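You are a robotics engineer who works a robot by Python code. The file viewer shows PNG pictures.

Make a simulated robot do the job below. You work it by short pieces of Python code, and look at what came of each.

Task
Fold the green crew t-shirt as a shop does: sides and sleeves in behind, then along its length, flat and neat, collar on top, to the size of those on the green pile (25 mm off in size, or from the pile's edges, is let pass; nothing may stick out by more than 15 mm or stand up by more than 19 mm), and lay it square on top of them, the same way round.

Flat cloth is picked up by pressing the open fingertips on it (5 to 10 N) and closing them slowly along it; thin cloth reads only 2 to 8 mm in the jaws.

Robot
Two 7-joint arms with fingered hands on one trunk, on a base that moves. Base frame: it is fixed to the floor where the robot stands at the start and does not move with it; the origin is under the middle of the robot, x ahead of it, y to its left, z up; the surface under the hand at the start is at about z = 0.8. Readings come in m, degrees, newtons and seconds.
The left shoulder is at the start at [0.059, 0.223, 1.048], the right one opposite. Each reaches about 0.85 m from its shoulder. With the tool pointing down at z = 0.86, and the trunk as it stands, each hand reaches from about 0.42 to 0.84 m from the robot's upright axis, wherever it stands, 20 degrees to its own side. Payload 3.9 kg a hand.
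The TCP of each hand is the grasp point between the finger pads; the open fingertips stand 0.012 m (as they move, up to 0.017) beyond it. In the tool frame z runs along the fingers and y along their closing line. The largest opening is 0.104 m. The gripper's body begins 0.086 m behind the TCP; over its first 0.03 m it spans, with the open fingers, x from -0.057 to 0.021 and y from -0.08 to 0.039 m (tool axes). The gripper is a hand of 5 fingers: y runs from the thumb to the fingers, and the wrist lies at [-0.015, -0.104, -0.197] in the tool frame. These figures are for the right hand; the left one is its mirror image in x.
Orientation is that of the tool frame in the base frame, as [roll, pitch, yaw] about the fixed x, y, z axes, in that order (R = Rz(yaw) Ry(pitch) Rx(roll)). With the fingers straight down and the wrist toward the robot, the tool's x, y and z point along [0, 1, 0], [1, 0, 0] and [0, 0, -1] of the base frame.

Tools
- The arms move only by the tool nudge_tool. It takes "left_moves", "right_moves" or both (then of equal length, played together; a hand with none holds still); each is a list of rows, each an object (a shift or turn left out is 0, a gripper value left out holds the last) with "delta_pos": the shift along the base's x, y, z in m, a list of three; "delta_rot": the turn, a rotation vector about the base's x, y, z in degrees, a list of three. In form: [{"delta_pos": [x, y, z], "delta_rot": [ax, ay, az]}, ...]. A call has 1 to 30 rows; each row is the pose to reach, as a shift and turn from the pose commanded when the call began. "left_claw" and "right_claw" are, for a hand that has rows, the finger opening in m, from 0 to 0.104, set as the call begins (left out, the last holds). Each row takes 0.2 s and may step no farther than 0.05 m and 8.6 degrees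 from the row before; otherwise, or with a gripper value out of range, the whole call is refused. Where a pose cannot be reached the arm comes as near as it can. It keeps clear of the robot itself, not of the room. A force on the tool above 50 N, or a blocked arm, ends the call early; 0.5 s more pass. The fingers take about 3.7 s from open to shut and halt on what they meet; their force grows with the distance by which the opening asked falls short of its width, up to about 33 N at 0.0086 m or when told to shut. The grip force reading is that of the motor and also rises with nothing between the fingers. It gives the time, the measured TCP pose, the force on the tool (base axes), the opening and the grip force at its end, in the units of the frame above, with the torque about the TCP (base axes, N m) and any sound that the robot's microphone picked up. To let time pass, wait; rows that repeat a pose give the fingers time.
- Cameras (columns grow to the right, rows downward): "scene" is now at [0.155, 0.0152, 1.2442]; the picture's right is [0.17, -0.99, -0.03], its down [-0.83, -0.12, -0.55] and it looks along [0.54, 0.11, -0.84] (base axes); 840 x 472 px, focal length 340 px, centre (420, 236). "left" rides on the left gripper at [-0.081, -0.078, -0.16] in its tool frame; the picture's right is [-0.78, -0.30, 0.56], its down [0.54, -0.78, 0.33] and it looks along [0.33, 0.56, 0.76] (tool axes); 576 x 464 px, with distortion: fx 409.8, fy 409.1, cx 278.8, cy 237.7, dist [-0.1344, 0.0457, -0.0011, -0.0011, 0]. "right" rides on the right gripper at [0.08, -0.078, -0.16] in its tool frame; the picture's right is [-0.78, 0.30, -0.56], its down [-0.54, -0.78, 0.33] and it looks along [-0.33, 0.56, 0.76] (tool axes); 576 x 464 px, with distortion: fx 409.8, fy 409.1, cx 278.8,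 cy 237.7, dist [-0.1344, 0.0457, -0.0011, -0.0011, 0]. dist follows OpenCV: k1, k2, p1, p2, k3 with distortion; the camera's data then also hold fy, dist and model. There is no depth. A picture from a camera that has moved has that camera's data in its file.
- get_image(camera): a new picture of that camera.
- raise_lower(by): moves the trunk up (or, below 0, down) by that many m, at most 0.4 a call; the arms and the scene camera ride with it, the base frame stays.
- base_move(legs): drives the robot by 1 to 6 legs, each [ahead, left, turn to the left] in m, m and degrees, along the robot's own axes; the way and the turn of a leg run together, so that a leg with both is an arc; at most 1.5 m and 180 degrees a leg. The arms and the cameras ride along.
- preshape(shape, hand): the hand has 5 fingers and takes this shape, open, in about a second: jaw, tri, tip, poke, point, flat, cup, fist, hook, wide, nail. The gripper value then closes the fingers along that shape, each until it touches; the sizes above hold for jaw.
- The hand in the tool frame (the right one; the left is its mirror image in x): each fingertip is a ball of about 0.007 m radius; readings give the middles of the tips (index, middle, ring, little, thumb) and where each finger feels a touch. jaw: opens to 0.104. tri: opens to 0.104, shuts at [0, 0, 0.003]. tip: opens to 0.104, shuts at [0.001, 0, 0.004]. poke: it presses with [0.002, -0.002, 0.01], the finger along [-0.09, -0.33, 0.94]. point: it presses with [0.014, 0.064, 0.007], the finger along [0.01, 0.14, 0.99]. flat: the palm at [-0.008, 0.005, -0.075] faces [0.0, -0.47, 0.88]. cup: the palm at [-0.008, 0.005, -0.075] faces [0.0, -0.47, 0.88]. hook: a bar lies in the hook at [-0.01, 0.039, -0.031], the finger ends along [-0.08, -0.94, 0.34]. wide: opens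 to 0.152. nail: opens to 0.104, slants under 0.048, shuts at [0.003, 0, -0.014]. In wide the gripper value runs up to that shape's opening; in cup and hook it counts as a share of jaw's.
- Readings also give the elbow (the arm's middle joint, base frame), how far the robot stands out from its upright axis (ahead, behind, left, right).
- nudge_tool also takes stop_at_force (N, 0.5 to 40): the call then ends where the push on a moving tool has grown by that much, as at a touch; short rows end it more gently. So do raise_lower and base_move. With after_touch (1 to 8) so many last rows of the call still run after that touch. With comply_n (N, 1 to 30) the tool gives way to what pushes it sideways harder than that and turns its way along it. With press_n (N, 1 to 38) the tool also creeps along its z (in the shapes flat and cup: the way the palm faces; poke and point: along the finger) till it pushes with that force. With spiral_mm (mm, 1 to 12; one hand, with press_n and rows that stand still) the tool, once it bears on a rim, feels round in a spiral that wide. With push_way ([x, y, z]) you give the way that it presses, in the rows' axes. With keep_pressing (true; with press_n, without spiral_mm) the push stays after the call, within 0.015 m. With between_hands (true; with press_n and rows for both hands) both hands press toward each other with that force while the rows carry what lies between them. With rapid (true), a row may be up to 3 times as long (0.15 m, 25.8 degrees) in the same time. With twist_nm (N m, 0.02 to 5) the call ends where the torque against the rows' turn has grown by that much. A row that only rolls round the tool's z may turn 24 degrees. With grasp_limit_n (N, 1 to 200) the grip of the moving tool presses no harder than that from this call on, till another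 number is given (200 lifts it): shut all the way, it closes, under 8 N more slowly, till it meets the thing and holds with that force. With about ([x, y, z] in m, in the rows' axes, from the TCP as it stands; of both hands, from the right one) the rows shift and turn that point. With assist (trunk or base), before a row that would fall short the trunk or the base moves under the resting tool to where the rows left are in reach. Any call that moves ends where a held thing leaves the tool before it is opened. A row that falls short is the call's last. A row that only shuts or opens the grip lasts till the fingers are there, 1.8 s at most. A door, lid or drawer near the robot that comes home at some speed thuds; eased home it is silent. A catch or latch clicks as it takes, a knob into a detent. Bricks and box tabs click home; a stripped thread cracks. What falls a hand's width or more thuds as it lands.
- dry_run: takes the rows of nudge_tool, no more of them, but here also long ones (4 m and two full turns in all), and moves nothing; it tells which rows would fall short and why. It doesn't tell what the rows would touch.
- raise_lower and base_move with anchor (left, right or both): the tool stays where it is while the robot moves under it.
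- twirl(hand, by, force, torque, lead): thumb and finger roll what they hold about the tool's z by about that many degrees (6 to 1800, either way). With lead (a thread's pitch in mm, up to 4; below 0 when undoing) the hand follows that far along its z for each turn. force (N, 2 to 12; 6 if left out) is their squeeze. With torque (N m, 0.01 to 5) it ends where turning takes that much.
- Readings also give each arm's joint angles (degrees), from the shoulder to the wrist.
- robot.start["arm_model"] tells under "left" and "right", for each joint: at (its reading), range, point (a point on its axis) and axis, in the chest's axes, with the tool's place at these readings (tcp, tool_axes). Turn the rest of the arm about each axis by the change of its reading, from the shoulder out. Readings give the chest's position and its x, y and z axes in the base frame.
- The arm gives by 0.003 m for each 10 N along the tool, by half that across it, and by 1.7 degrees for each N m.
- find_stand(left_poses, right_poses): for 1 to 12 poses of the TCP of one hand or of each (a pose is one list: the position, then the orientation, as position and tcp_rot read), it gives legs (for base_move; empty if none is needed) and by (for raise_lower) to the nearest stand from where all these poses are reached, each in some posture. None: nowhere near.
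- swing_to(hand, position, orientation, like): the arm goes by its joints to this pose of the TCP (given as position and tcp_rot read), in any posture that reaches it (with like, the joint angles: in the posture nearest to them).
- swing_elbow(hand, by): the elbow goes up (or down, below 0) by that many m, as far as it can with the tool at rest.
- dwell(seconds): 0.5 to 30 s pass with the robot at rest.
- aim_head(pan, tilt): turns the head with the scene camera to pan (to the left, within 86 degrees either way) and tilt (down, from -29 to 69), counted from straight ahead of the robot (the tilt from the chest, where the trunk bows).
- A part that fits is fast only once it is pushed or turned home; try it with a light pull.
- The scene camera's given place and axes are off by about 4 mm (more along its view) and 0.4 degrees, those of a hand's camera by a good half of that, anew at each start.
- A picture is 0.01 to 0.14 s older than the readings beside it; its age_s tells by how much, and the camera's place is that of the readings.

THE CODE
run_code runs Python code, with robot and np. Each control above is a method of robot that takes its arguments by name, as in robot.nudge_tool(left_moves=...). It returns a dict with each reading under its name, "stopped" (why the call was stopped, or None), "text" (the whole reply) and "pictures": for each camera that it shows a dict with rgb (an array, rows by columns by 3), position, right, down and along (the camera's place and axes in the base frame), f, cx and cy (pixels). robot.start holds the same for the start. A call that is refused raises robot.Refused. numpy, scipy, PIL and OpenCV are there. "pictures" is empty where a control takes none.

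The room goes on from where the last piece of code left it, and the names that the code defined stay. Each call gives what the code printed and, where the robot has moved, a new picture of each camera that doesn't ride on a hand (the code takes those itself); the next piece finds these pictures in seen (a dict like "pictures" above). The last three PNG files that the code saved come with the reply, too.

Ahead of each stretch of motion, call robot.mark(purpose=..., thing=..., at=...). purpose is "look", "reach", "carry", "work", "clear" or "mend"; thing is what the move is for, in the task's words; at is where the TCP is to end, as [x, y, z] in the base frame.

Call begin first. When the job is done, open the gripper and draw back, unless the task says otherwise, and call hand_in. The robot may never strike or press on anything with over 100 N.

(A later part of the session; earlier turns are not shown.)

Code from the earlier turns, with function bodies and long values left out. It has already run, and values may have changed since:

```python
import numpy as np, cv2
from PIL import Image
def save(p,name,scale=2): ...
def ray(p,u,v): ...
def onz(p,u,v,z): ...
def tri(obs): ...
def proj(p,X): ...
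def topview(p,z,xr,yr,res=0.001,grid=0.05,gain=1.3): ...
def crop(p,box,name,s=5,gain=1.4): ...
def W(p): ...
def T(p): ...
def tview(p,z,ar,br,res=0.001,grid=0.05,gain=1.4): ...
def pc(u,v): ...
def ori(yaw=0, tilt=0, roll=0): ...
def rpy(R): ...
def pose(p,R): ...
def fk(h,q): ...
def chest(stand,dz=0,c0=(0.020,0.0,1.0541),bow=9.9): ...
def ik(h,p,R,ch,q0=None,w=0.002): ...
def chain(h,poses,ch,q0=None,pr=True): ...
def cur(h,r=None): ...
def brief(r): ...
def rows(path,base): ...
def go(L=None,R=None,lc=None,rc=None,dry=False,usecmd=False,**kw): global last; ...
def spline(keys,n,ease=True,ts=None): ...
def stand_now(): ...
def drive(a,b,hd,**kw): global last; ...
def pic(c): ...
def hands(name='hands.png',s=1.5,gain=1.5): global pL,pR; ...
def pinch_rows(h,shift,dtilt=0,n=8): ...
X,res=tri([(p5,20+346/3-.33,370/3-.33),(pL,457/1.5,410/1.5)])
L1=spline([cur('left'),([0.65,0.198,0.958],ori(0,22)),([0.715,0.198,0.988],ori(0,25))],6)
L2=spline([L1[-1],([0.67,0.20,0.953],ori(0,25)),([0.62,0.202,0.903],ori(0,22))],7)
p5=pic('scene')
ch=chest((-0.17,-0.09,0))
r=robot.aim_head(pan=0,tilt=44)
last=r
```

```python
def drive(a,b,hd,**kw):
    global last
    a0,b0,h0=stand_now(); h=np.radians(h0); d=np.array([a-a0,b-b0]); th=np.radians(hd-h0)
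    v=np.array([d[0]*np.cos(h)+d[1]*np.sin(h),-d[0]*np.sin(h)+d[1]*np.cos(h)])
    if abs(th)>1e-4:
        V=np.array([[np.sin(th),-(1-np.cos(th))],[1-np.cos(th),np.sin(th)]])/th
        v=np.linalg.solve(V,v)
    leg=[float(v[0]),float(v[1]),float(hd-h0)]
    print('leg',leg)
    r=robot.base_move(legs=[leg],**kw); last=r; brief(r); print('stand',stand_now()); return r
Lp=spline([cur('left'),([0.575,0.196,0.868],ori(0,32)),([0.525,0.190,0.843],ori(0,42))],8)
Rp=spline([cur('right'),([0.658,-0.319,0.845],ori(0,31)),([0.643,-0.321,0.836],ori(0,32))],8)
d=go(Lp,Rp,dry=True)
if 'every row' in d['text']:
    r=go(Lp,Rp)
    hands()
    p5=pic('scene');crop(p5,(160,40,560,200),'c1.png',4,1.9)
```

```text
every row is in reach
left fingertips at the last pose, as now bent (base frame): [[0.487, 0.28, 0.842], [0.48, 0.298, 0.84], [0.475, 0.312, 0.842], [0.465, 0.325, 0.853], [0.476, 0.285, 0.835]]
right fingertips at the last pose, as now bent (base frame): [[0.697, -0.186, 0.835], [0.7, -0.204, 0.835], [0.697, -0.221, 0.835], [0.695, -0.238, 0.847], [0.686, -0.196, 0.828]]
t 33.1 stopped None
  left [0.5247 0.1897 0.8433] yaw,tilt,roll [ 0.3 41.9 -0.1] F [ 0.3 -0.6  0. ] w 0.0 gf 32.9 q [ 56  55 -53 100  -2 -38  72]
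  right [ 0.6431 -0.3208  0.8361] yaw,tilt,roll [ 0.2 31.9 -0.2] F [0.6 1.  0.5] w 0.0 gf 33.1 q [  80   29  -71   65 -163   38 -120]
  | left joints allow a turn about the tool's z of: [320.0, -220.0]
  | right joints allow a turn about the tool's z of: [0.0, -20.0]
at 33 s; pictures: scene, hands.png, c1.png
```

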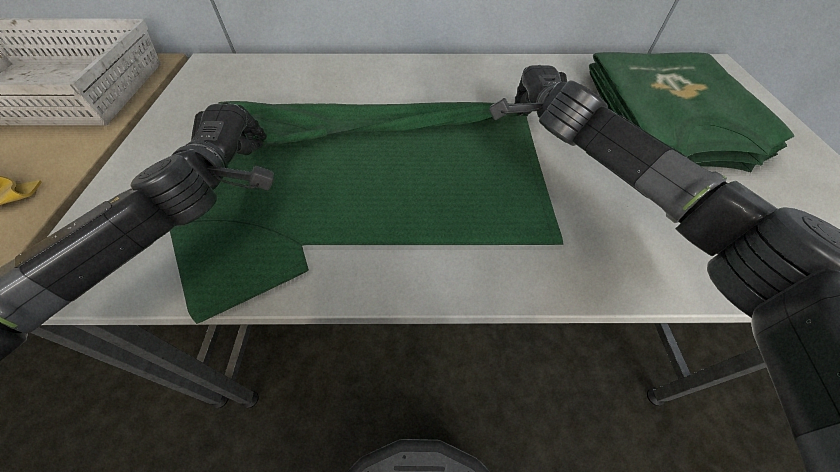

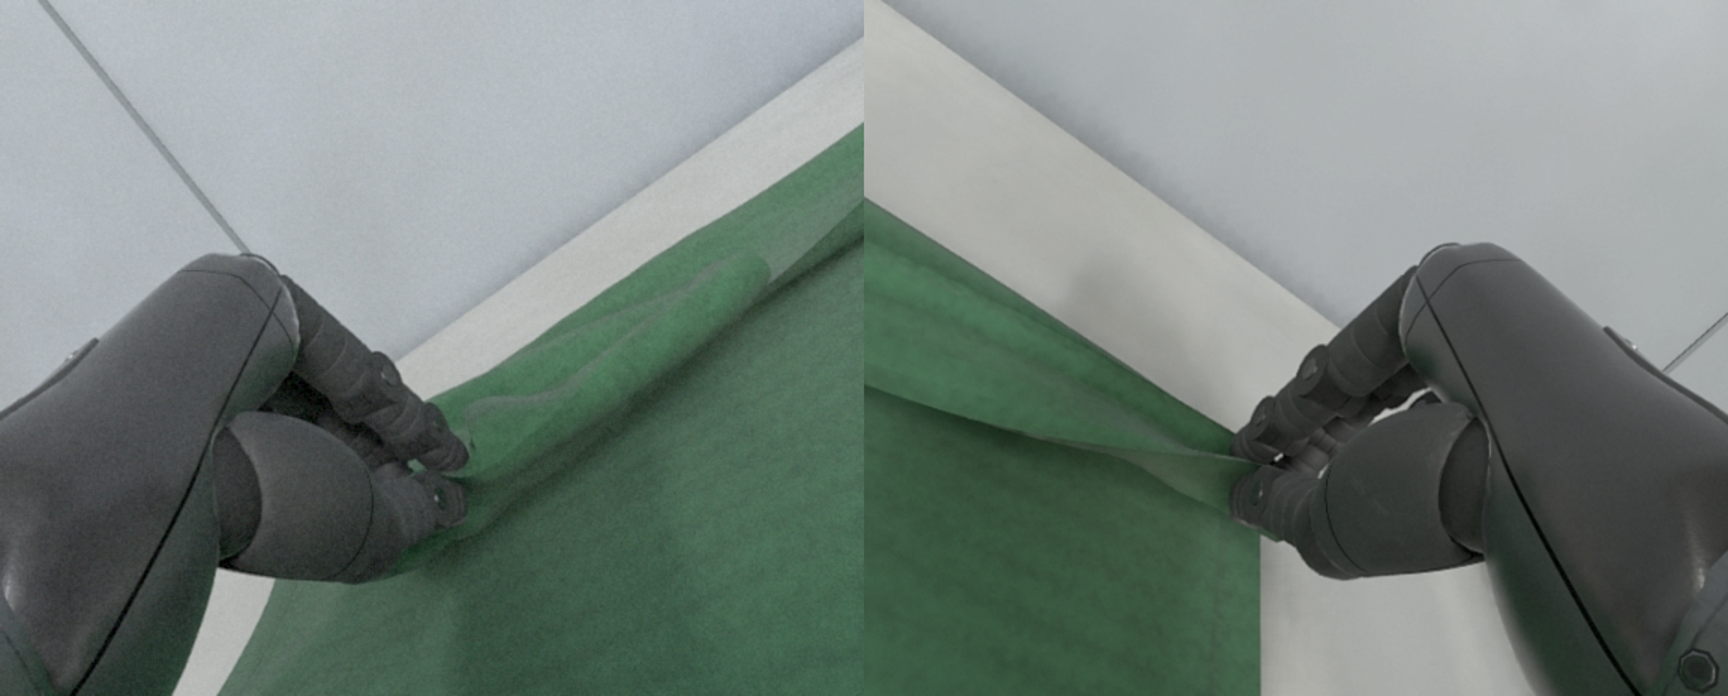

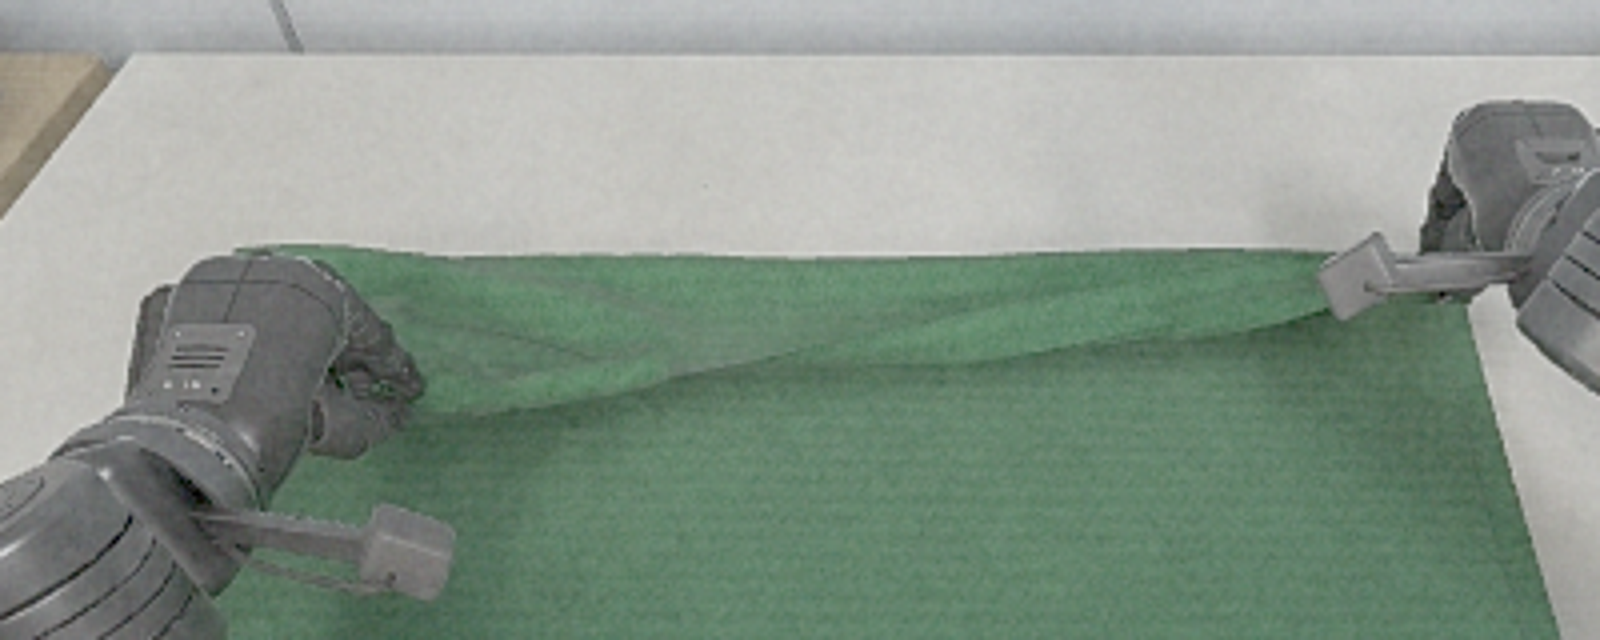

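```python
for u,v in [(290,245),(450,257),(650,257),(820,259),(1000,254),(1200,248),(1310,253)]: print('fold',T(onz(p5,160+(u+.5)/4-.5,40+(v+.5)/4-.5,0.815)))
for u,v in [(440,394),(560,330),(700,232),(860,124)]: print('foldL',T(onz(pL,u/1.5,v/1.5,0.815)))
print('ref',T(onz(p5,563,243.5,0.8)),T(onz(p5,303,244.5,0.8)),T(onz(p5,400,53.3,0.8)))
crop(pL,(230,60,576,400),'c2.png',4,2.0)
```

```text
fold [0.6937 0.2978 0.815 ]
fold [0.682  0.2063 0.815 ]
fold [0.6818 0.0965 0.815 ]
fold [0.6798 0.003  0.815 ]
fold [ 0.6843 -0.0957  0.815 ]
fold [ 0.6899 -0.2062  0.815 ]
fold [ 0.685  -0.2665  0.815 ]
foldL [0.6852 0.2313 0.815 ]
foldL [0.6634 0.15   0.815 ]
foldL [0.6723 0.0666 0.815 ]
foldL [ 0.6747 -0.0206  0.815 ]
ref [ 0.3174 -0.3469  0.8   ] [0.3164 0.0696 0.8   ] [ 0.9391 -0.0656  0.8   ]
at 33 s; pictures: c2.png
```

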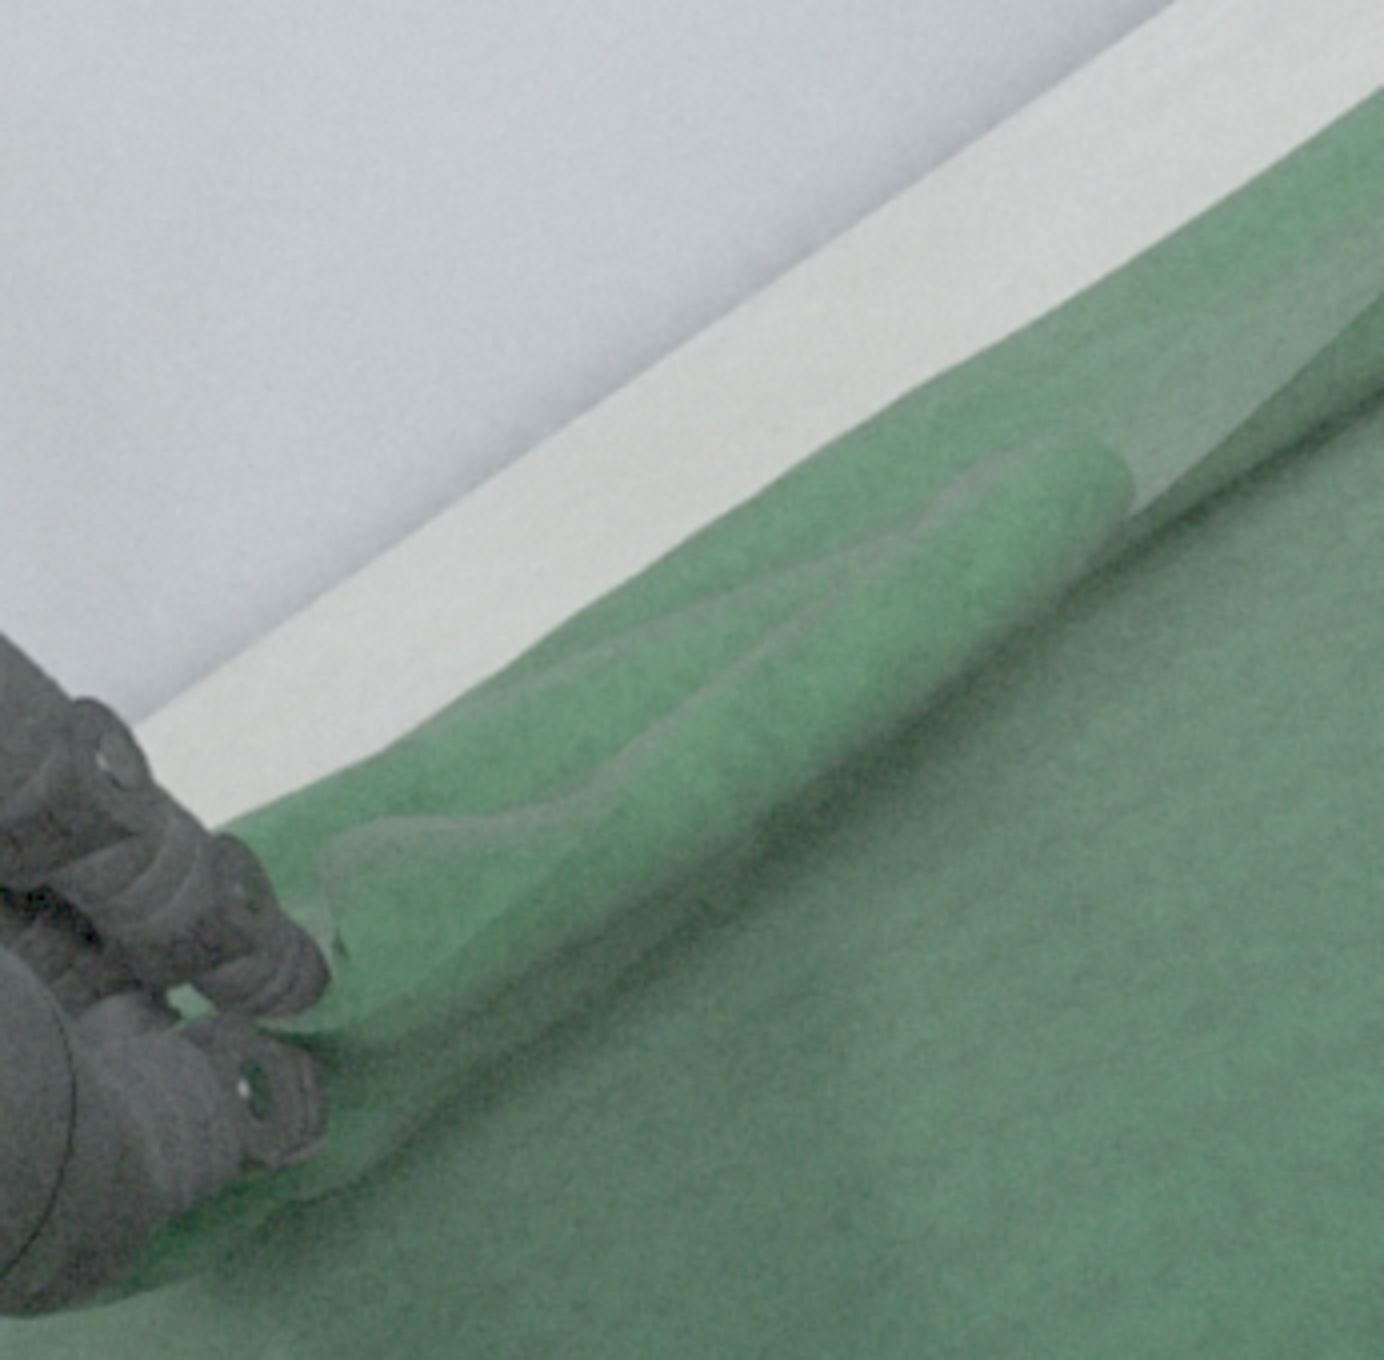

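```python
robot.mark(purpose="clear",thing="green crew t-shirt, let the far flap go",at=[float(x) for x in W([0.495,0.185,0.832])])
Lp=spline([cur('left'),([0.495,0.185,0.832],ori(0,18))],7)
Rp=spline([cur('right'),([0.615,-0.319,0.828],ori(0,12))],7)
r=go(Lp,Rp,0.04,0.04)
hands()
p5=pic('scene');crop(p5,(160,40,560,200),'c1.png',4,1.9)
```

```text
t 35.7 stopped None
  left [0.495  0.1851 0.8322] yaw,tilt,roll [-0.2 18.3 -0.1] F [ 0.3 -0.5  0.2] w 0.0398 gf 0.0 q [ 71  57 -62  99  37 -54  49]
  right [ 0.6144 -0.3189  0.8278] yaw,tilt,roll [-0.3 12.1 -0. ] F [-0.  -0.2  0.3] w 0.041 gf 0.1 q [  88   27  -74   59 -134   52 -140]
  | left joints allow a turn about the tool's z of: [140.0, -160.0]
  | right joints allow a turn about the tool's z of: [70.0, -20.0]
at 36 s; pictures: scene, hands.png, c1.png
```

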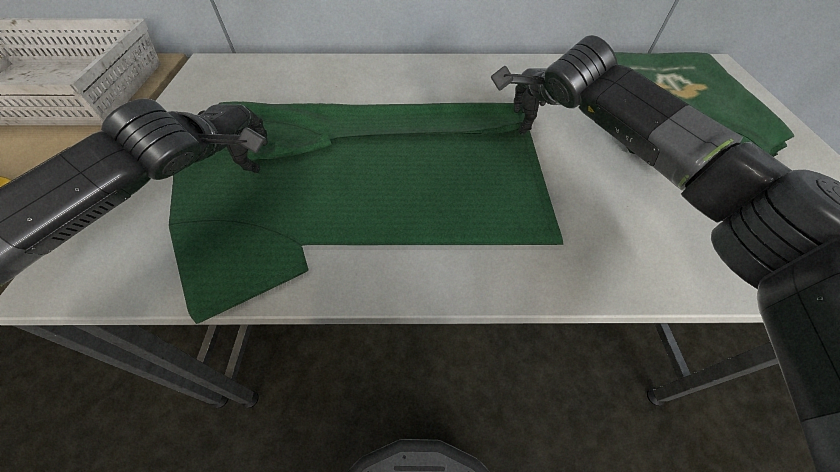

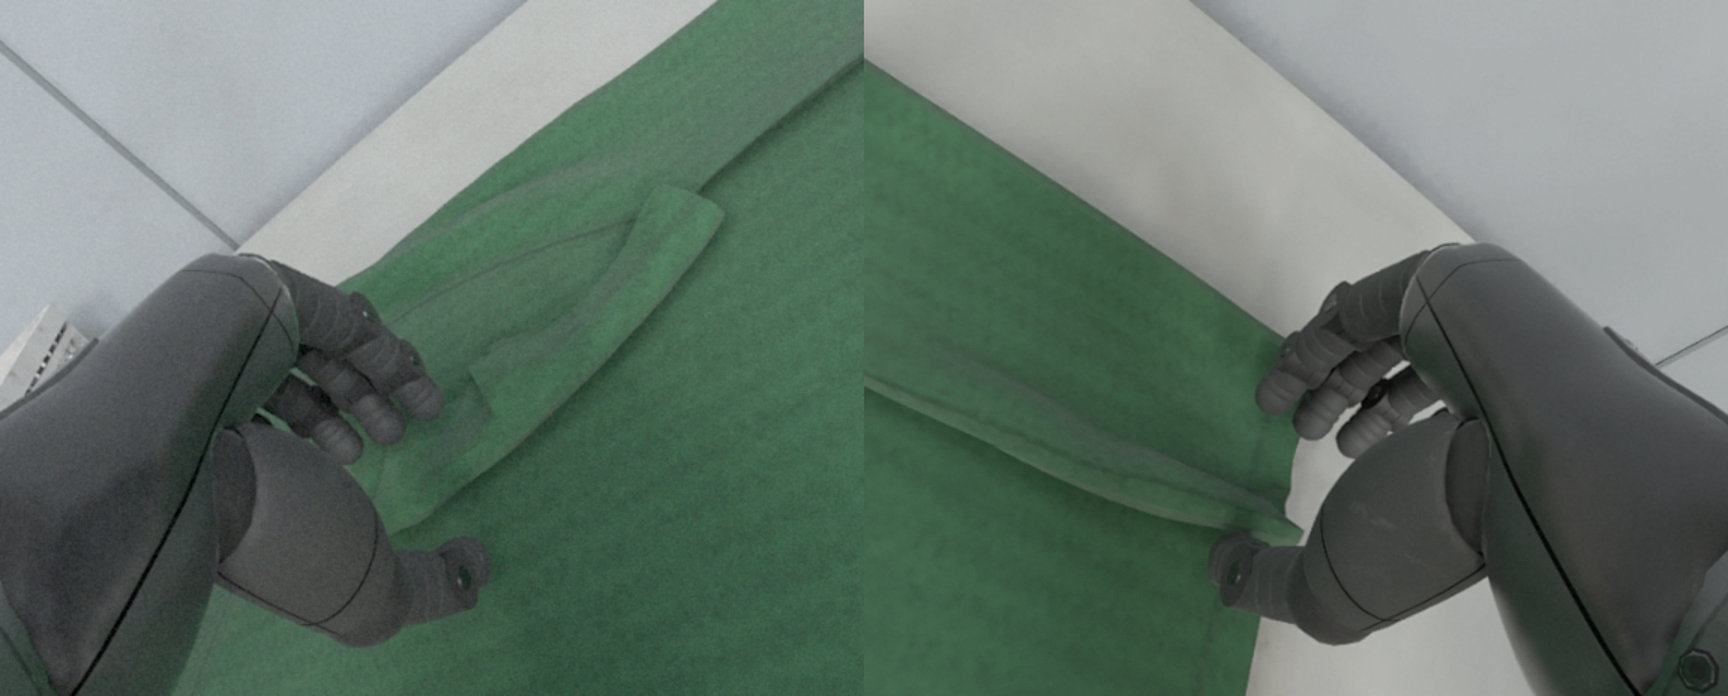

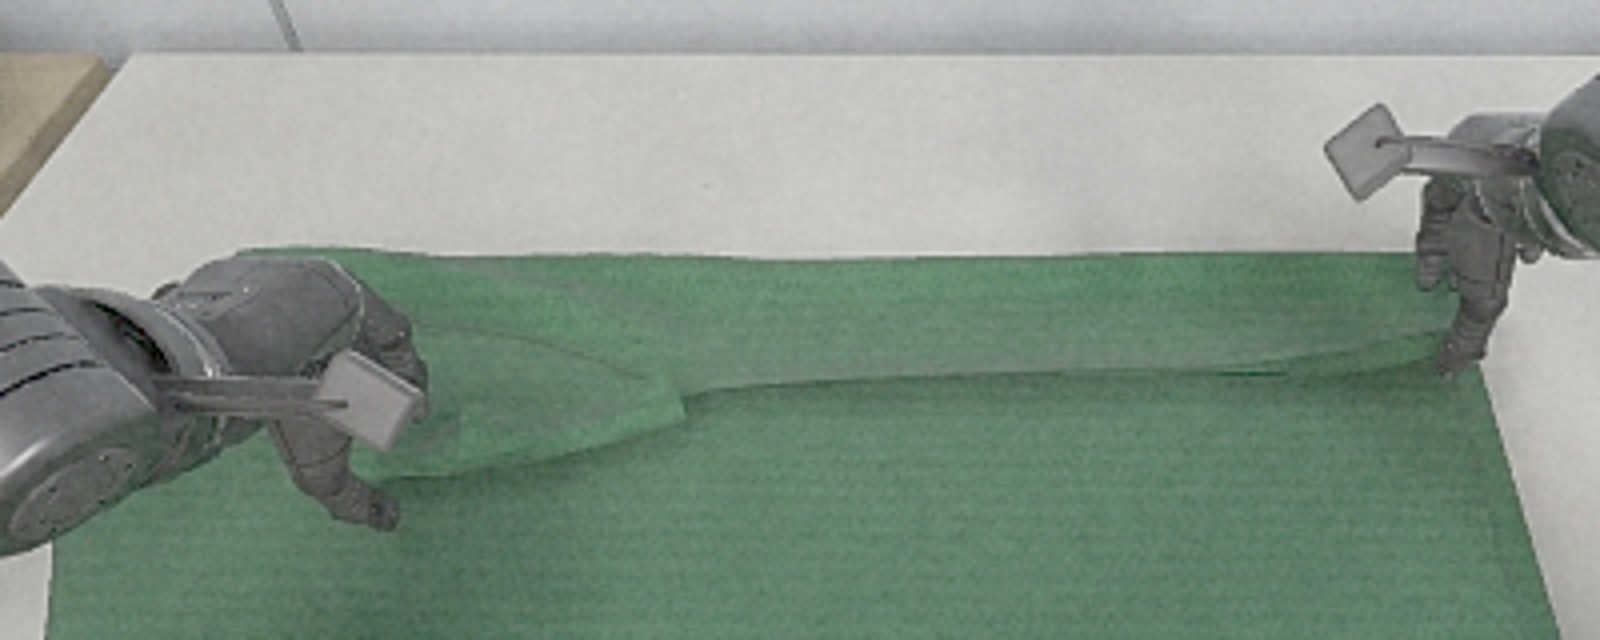

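```python
crop(pL,(220,90,520,390),'c1.png',4,2.2)
crop(pR,(0,180,340,400),'c2.png',4,2.2)
def sp(u,v,box=(160,40),s=4): return (box[0]+(u+.5)/s-.5,box[1]+(v+.5)/s-.5)
for n,(s_,l_) in {'cuffroll_end':((685,418),(724,212)),'cuff_lo':((655,378),(660,186)),'notch':((462,410),(470,372))}.items():
    X,res=tri([(p5,*sp(*s_)),(pL,l_[0]/1.5,l_[1]/1.5)]);print(n,T(X),res)
for n,l_ in {'roll':(400,528),'roll2':(500,460),'roll3':(620,350),'tip':(385,445)}.items(): print(n,T(onz(pL,l_[0]/1.5,l_[1]/1.5,0.812)))
for n,l_ in {'corner':(1303,527),'edge':(1100,493),'edge2':(900,405),'hem':(1290,490)}.items(): print(n,T(onz(pR,(l_[0]-864)/1.5,l_[1]/1.5,0.815)))
```

```text
cuffroll_end [0.5586 0.0613 0.802 ] [np.float64(0.001869665193834535), np.float64(0.001869665193834596)]
cuff_lo [0.5714 0.0748 0.8178] [np.float64(0.000887250851177902), np.float64(0.0008872508511778329)]
notch [0.5762 0.1815 0.7922] [np.float64(0.0026917537358660867), np.float64(0.00269175373586617)]
roll [0.4972 0.2135 0.812 ]
roll2 [0.5012 0.1697 0.812 ]
roll3 [0.5153 0.1183 0.812 ]
tip [0.5391 0.2167 0.812 ]
corner [ 0.6093 -0.3424  0.815 ]
edge [ 0.5861 -0.2745  0.815 ]
edge2 [ 0.5809 -0.2197  0.815 ]
hem [ 0.62   -0.3345  0.815 ]
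at 36 s; pictures: c1.png, c2.png
```

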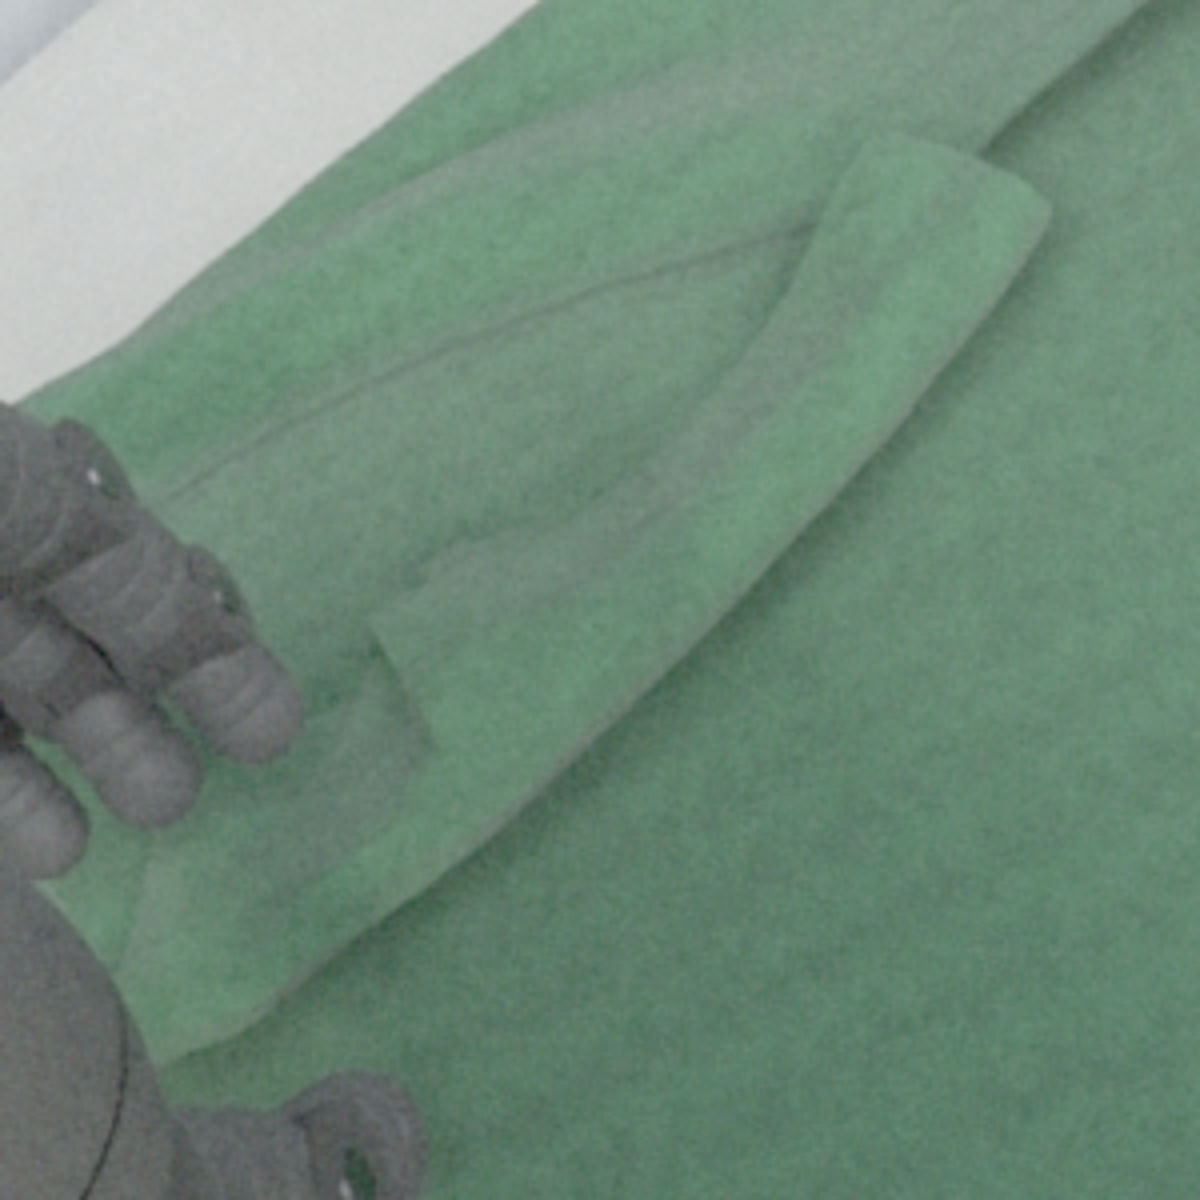

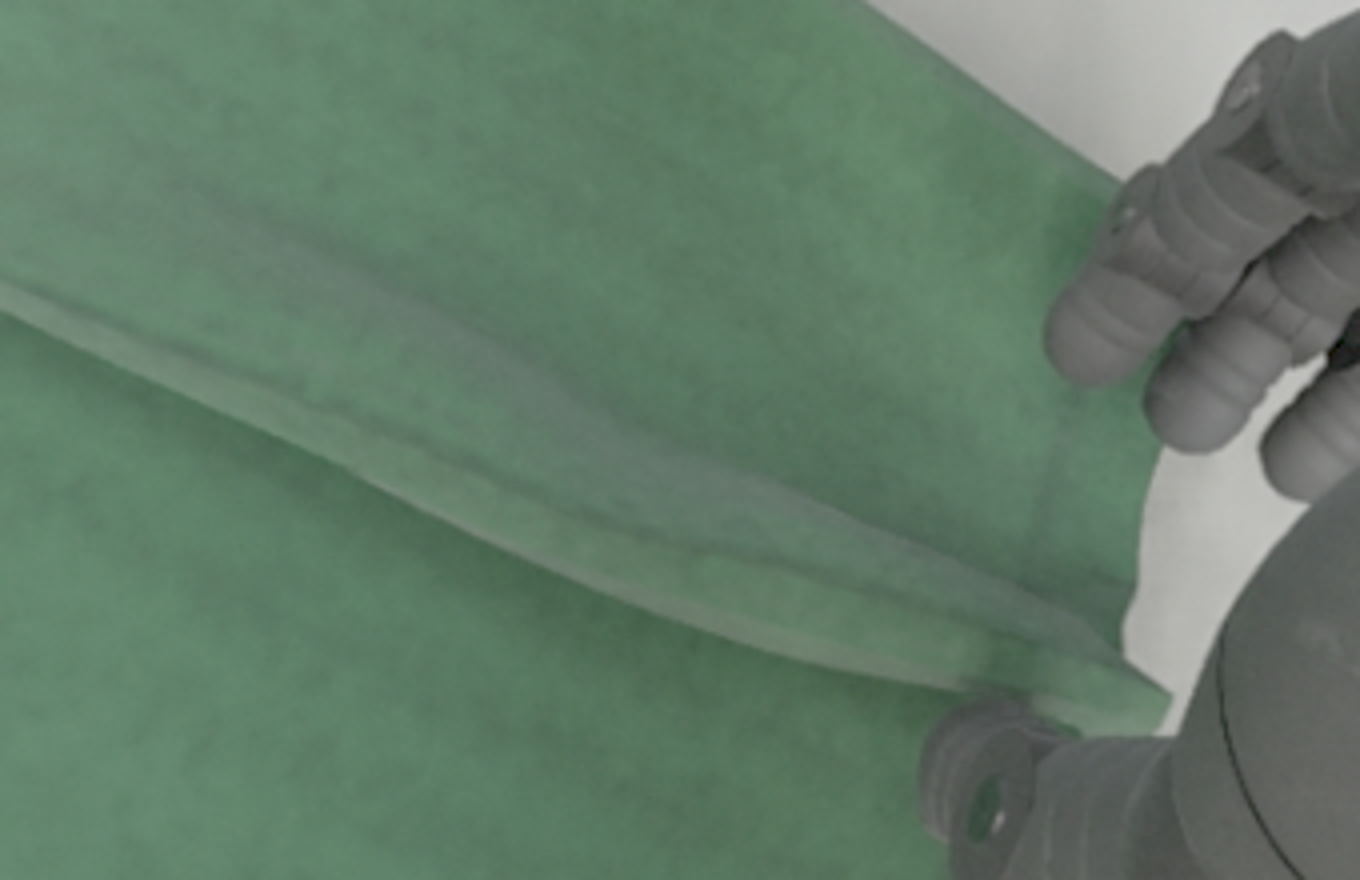

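```python
robot.mark(purpose="work",thing="green crew t-shirt, brush the far cuff and hem corner flat",at=[float(x) for x in W([0.42,0.14,0.83])])
L1=spline([cur('left'),([0.53,0.178,0.845],ori(5,0)),([0.552,0.172,0.8255],ori(12,-15))],6)
L2=spline([L1[-1],([0.48,0.157,0.8245],ori(12,-15)),([0.425,0.145,0.826],ori(12,-15))],9)
L3=spline([L2[-1],([0.36,0.16,0.87],ori(6,-8))],3)
R1=spline([cur('right'),([0.59,-0.315,0.824],ori(0,-4)),([0.535,-0.313,0.823],ori(0,-10))],9)
R2=spline([R1[-1],([0.47,-0.313,0.86],ori(0,-5)),([0.40,-0.313,0.875],ori(0,0))],9)
d=go(L1+L2+L3,R1+R2,dry=True)
if 'every row' in d['text']:
    r=go(L1+L2+L3,R1+R2)
    hands()
    p5=pic('scene');crop(p5,(160,40,560,200),'c1.png',4,1.9)
```

```text
every row is in reach
left fingertips at the last pose, as now bent (base frame): [[0.35, 0.227, 0.862], [0.345, 0.243, 0.862], [0.341, 0.26, 0.866], [0.34, 0.274, 0.878], [0.296, 0.217, 0.871]]
right fingertips at the last pose, as now bent (base frame): [[0.478, -0.221, 0.871], [0.48, -0.238, 0.871], [0.484, -0.255, 0.875], [0.489, -0.269, 0.887], [0.424, -0.238, 0.872]]
t 39.8 stopped None
  left [0.3596 0.1605 0.8697] yaw,tilt,roll [ 6.  -8.3  0.1] F [-0.2  0.  -0.5] w 0.0398 gf 0.0 q [ 81  59 -60 113  62 -90  53]
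  right [ 0.3996 -0.3134  0.8748] yaw,tilt,roll [ 0.1  0.2 -0.1] F [-0.2 -0.6 -0.1] w 0.041 gf 0.0 q [  89   49  -72  111 -125   82 -121]
  | left joints allow a turn about the tool's z of: [190.0, -140.0]
  | right joints allow a turn about the tool's z of: [310.0, -40.0]
at 40 s; pictures: scene, hands.png, c1.png
```

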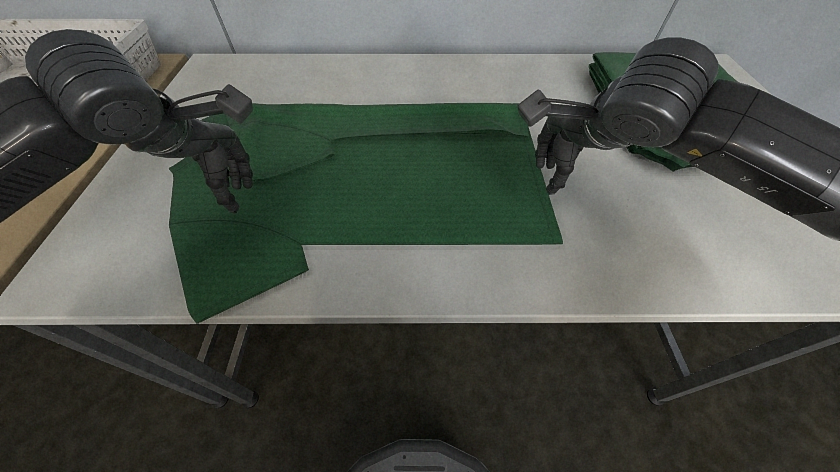

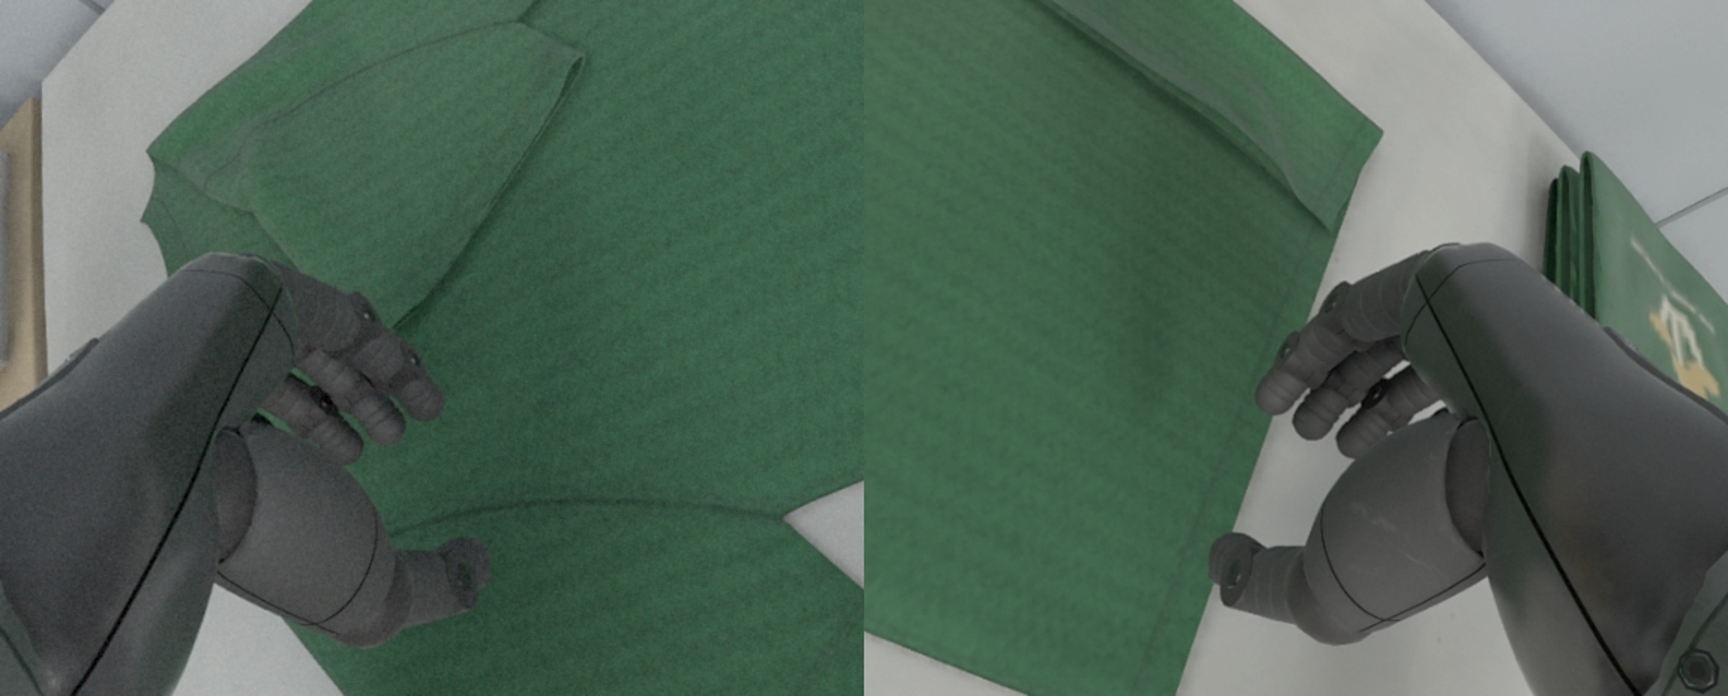

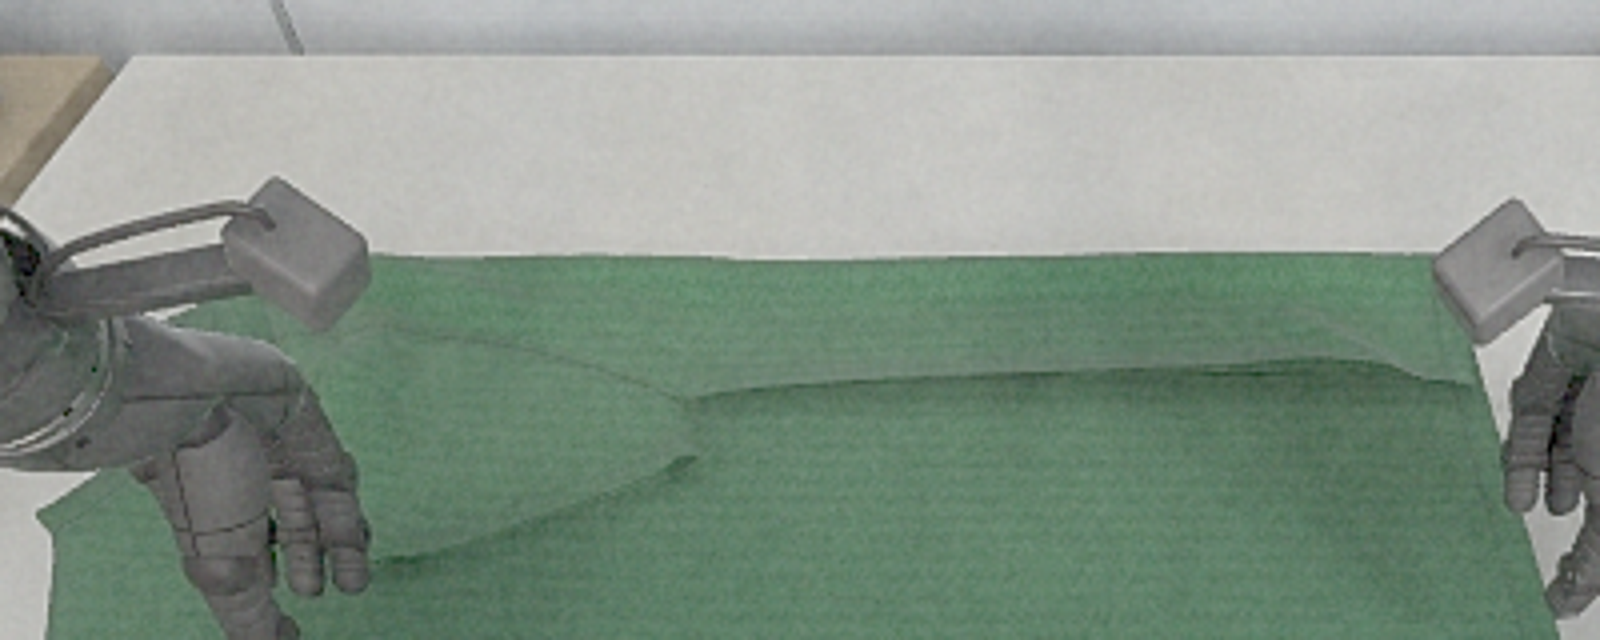

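```python
pL5,pR5=pL,pR
def hl(u,v): return ((u+.5)/1.5-.5,(v+.5)/1.5-.5)
def hr(u,v): return ((u-864+.5)/1.5-.5,(v+.5)/1.5-.5)
print('armpitN',T(onz(pL,*hl(783,520),0.801)),'collarF',T(onz(pL,*hl(140,220),0.801)),'fold top end',T(onz(pL,*hl(146,151),0.81)),T(onz(pL,*hl(310,2),0.812)))
print('armpitF',T(onz(pL,*hl(520,20),0.806)),'cuff lo',T(onz(pL,*hl(585,58),0.807)))
print('hem fold',T(onz(pR,*hr(1383,131),0.812)),T(onz(pR,*hr(1237,1),0.812)),'flap corner',T(onz(pR,*hr(1328,230),0.805)))
print('near edge',T(onz(pR,*hr(866,633),0.8)),T(onz(pR,*hr(1030,694),0.8)),'hem',T(onz(pR,*hr(1177,694),0.8)),T(onz(pR,*hr(1300,320),0.8)))
print('sleeve top edge',T(onz(pL,*hl(343,694),0.8)),T(onz(pL,*hl(287,622),0.8)))
crop(pR,(120,0,576,280),'c2.png',3,2.0)
crop(pL,(60,0,460,260),'c1.png',3,2.0)
```

```text
armpitN [0.3094 0.0739 0.801 ] collarF [0.6365 0.3614 0.801 ] fold top end [0.6814 0.3364 0.81  ] [0.68   0.1713 0.812 ]
armpitF [0.562  0.0701 0.806 ] cuff lo [0.5173 0.0546 0.807 ]
hem fold [ 0.689  -0.3397  0.812 ] [ 0.6914 -0.2139  0.812 ] flap corner [ 0.582  -0.3312  0.805 ]
near edge [ 0.3142 -0.2376  0.8   ] [ 0.3161 -0.293   0.8   ] hem [ 0.334  -0.3445  0.8   ] [ 0.5186 -0.337   0.8   ]
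sleeve top edge [0.2983 0.2728 0.8   ] [0.3372 0.2963 0.8   ]
at 40 s; pictures: c2.png, c1.png
```

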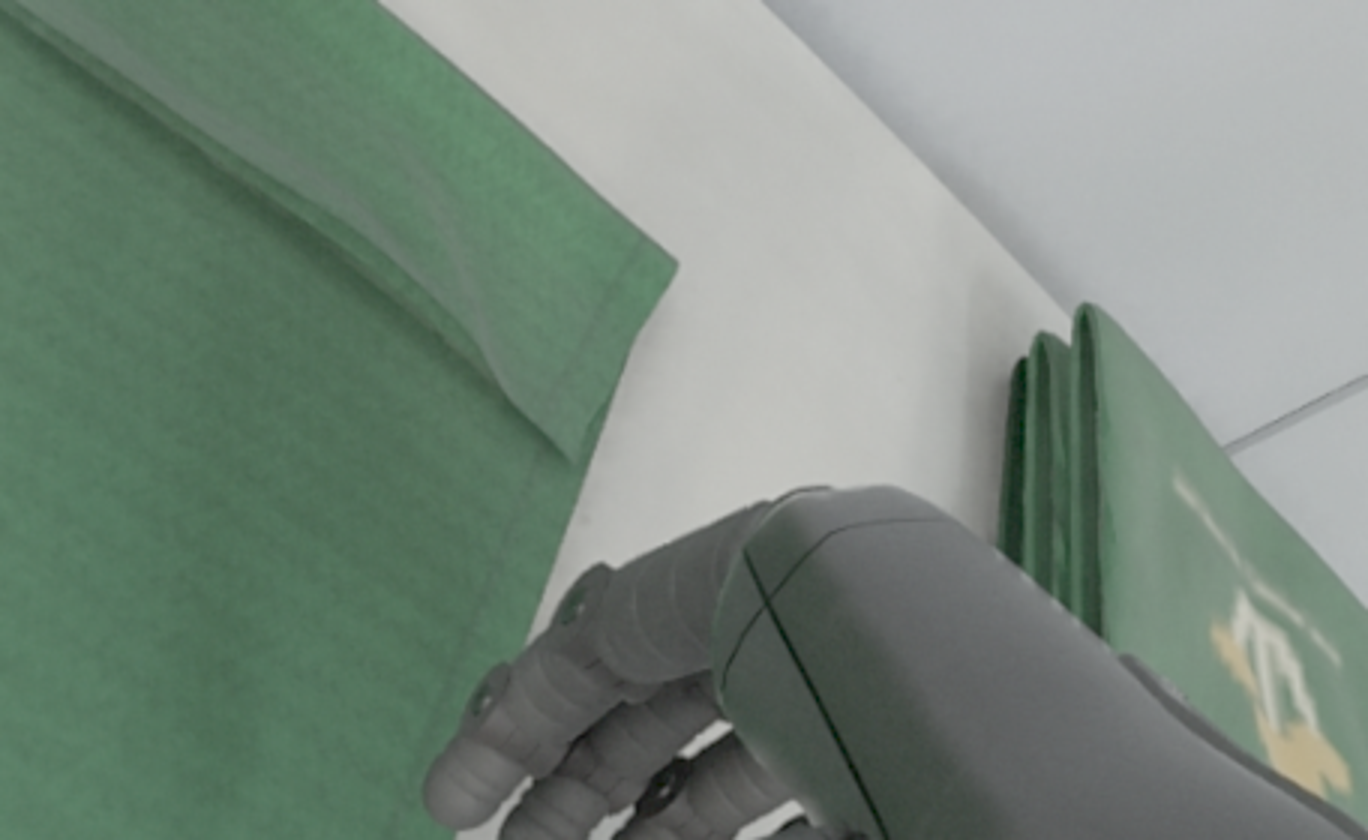

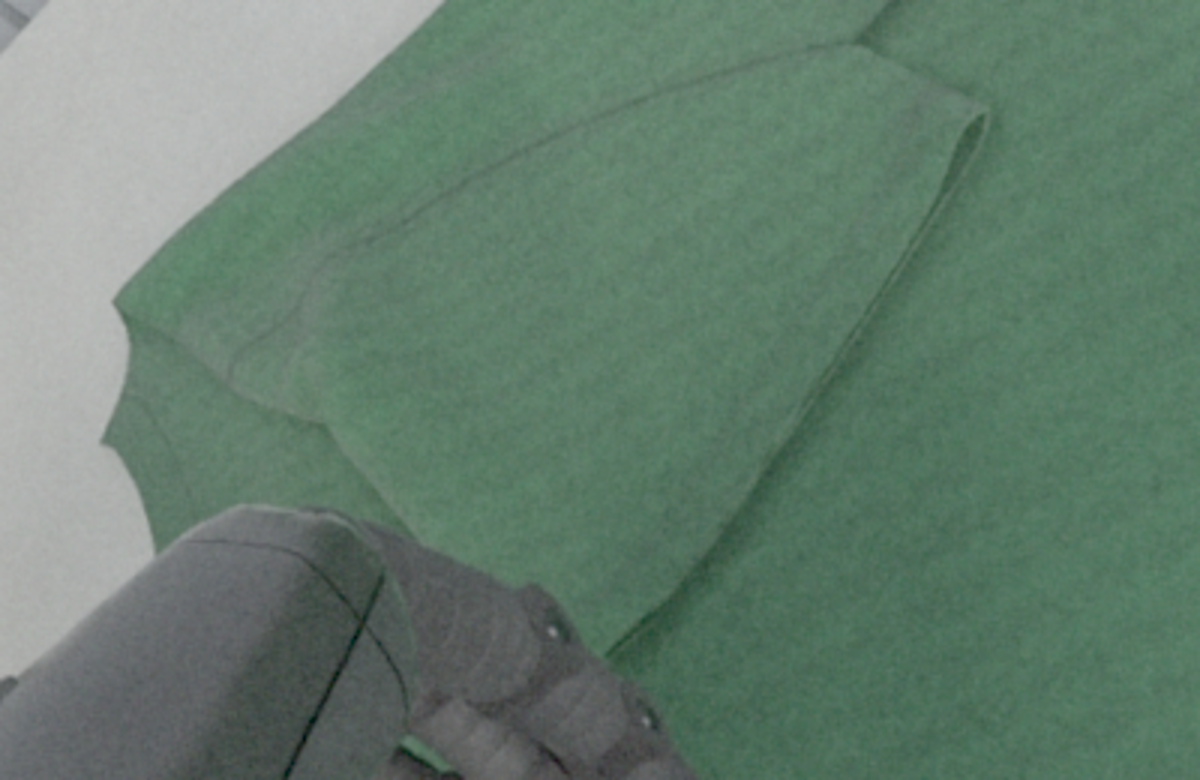

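```python
robot.mark(purpose="reach",thing="green crew t-shirt, near sleeve and near hem corner",at=[float(x) for x in W([0.23,0.183,0.813])])
Lp=spline([cur('left'),([0.28,0.175,0.865],ori(-4,-3)),([0.231,0.183,0.835],ori(-12,0))],6)
Rp=spline([cur('right'),([0.353,-0.319,0.835],ori(0,-1))],6)
d=go(Lp+[([0.229,0.183,0.811],ori(-12,0))],Rp+[([0.353,-0.319,0.811],ori(0,-1))],dry=True)
if 'every row' in d['text']:
    r=go(Lp,Rp,0.045,0.045)
    hands()
    a=tview(pL,0.802,(0.13,0.38),(0.05,0.30),0.0004,0.02);b=tview(pR,0.802,(0.25,0.50),(-0.42,-0.17),0.0004,0.02)
    Image.fromarray(np.hstack([a[:625],b[:625]])).save('tv.png')
```

```text
every row is in reach
left fingertips at the last pose, as now bent (base frame): [[0.218, 0.216, 0.807], [0.218, 0.233, 0.807], [0.218, 0.25, 0.811], [0.221, 0.264, 0.823], [0.163, 0.224, 0.808]]
right fingertips at the last pose, as now bent (base frame): [[0.433, -0.236, 0.807], [0.435, -0.252, 0.807], [0.439, -0.269, 0.811], [0.444, -0.283, 0.823], [0.379, -0.252, 0.809]]
t 41.5 stopped None
  left [0.2306 0.1832 0.8352] yaw,tilt,roll [-12.1  -0.    0.1] F [-0.2 -0.1 -0.1] w 0.0433 gf 0.1 q [ 68  92 -62 140  62 -58  45]
  right [ 0.3536 -0.319   0.8352] yaw,tilt,roll [ 0.1 -0.9  0.4] F [ 0.1 -0.3 -0.1] w 0.0445 gf 0.0 q [  84   55  -73  120 -128   81 -116]
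  | left joints allow a turn about the tool's z of: [220.0, -20.0]
  | right joints allow a turn about the tool's z of: [310.0, -40.0]
at 42 s; pictures: scene, hands.png, tv.png
```

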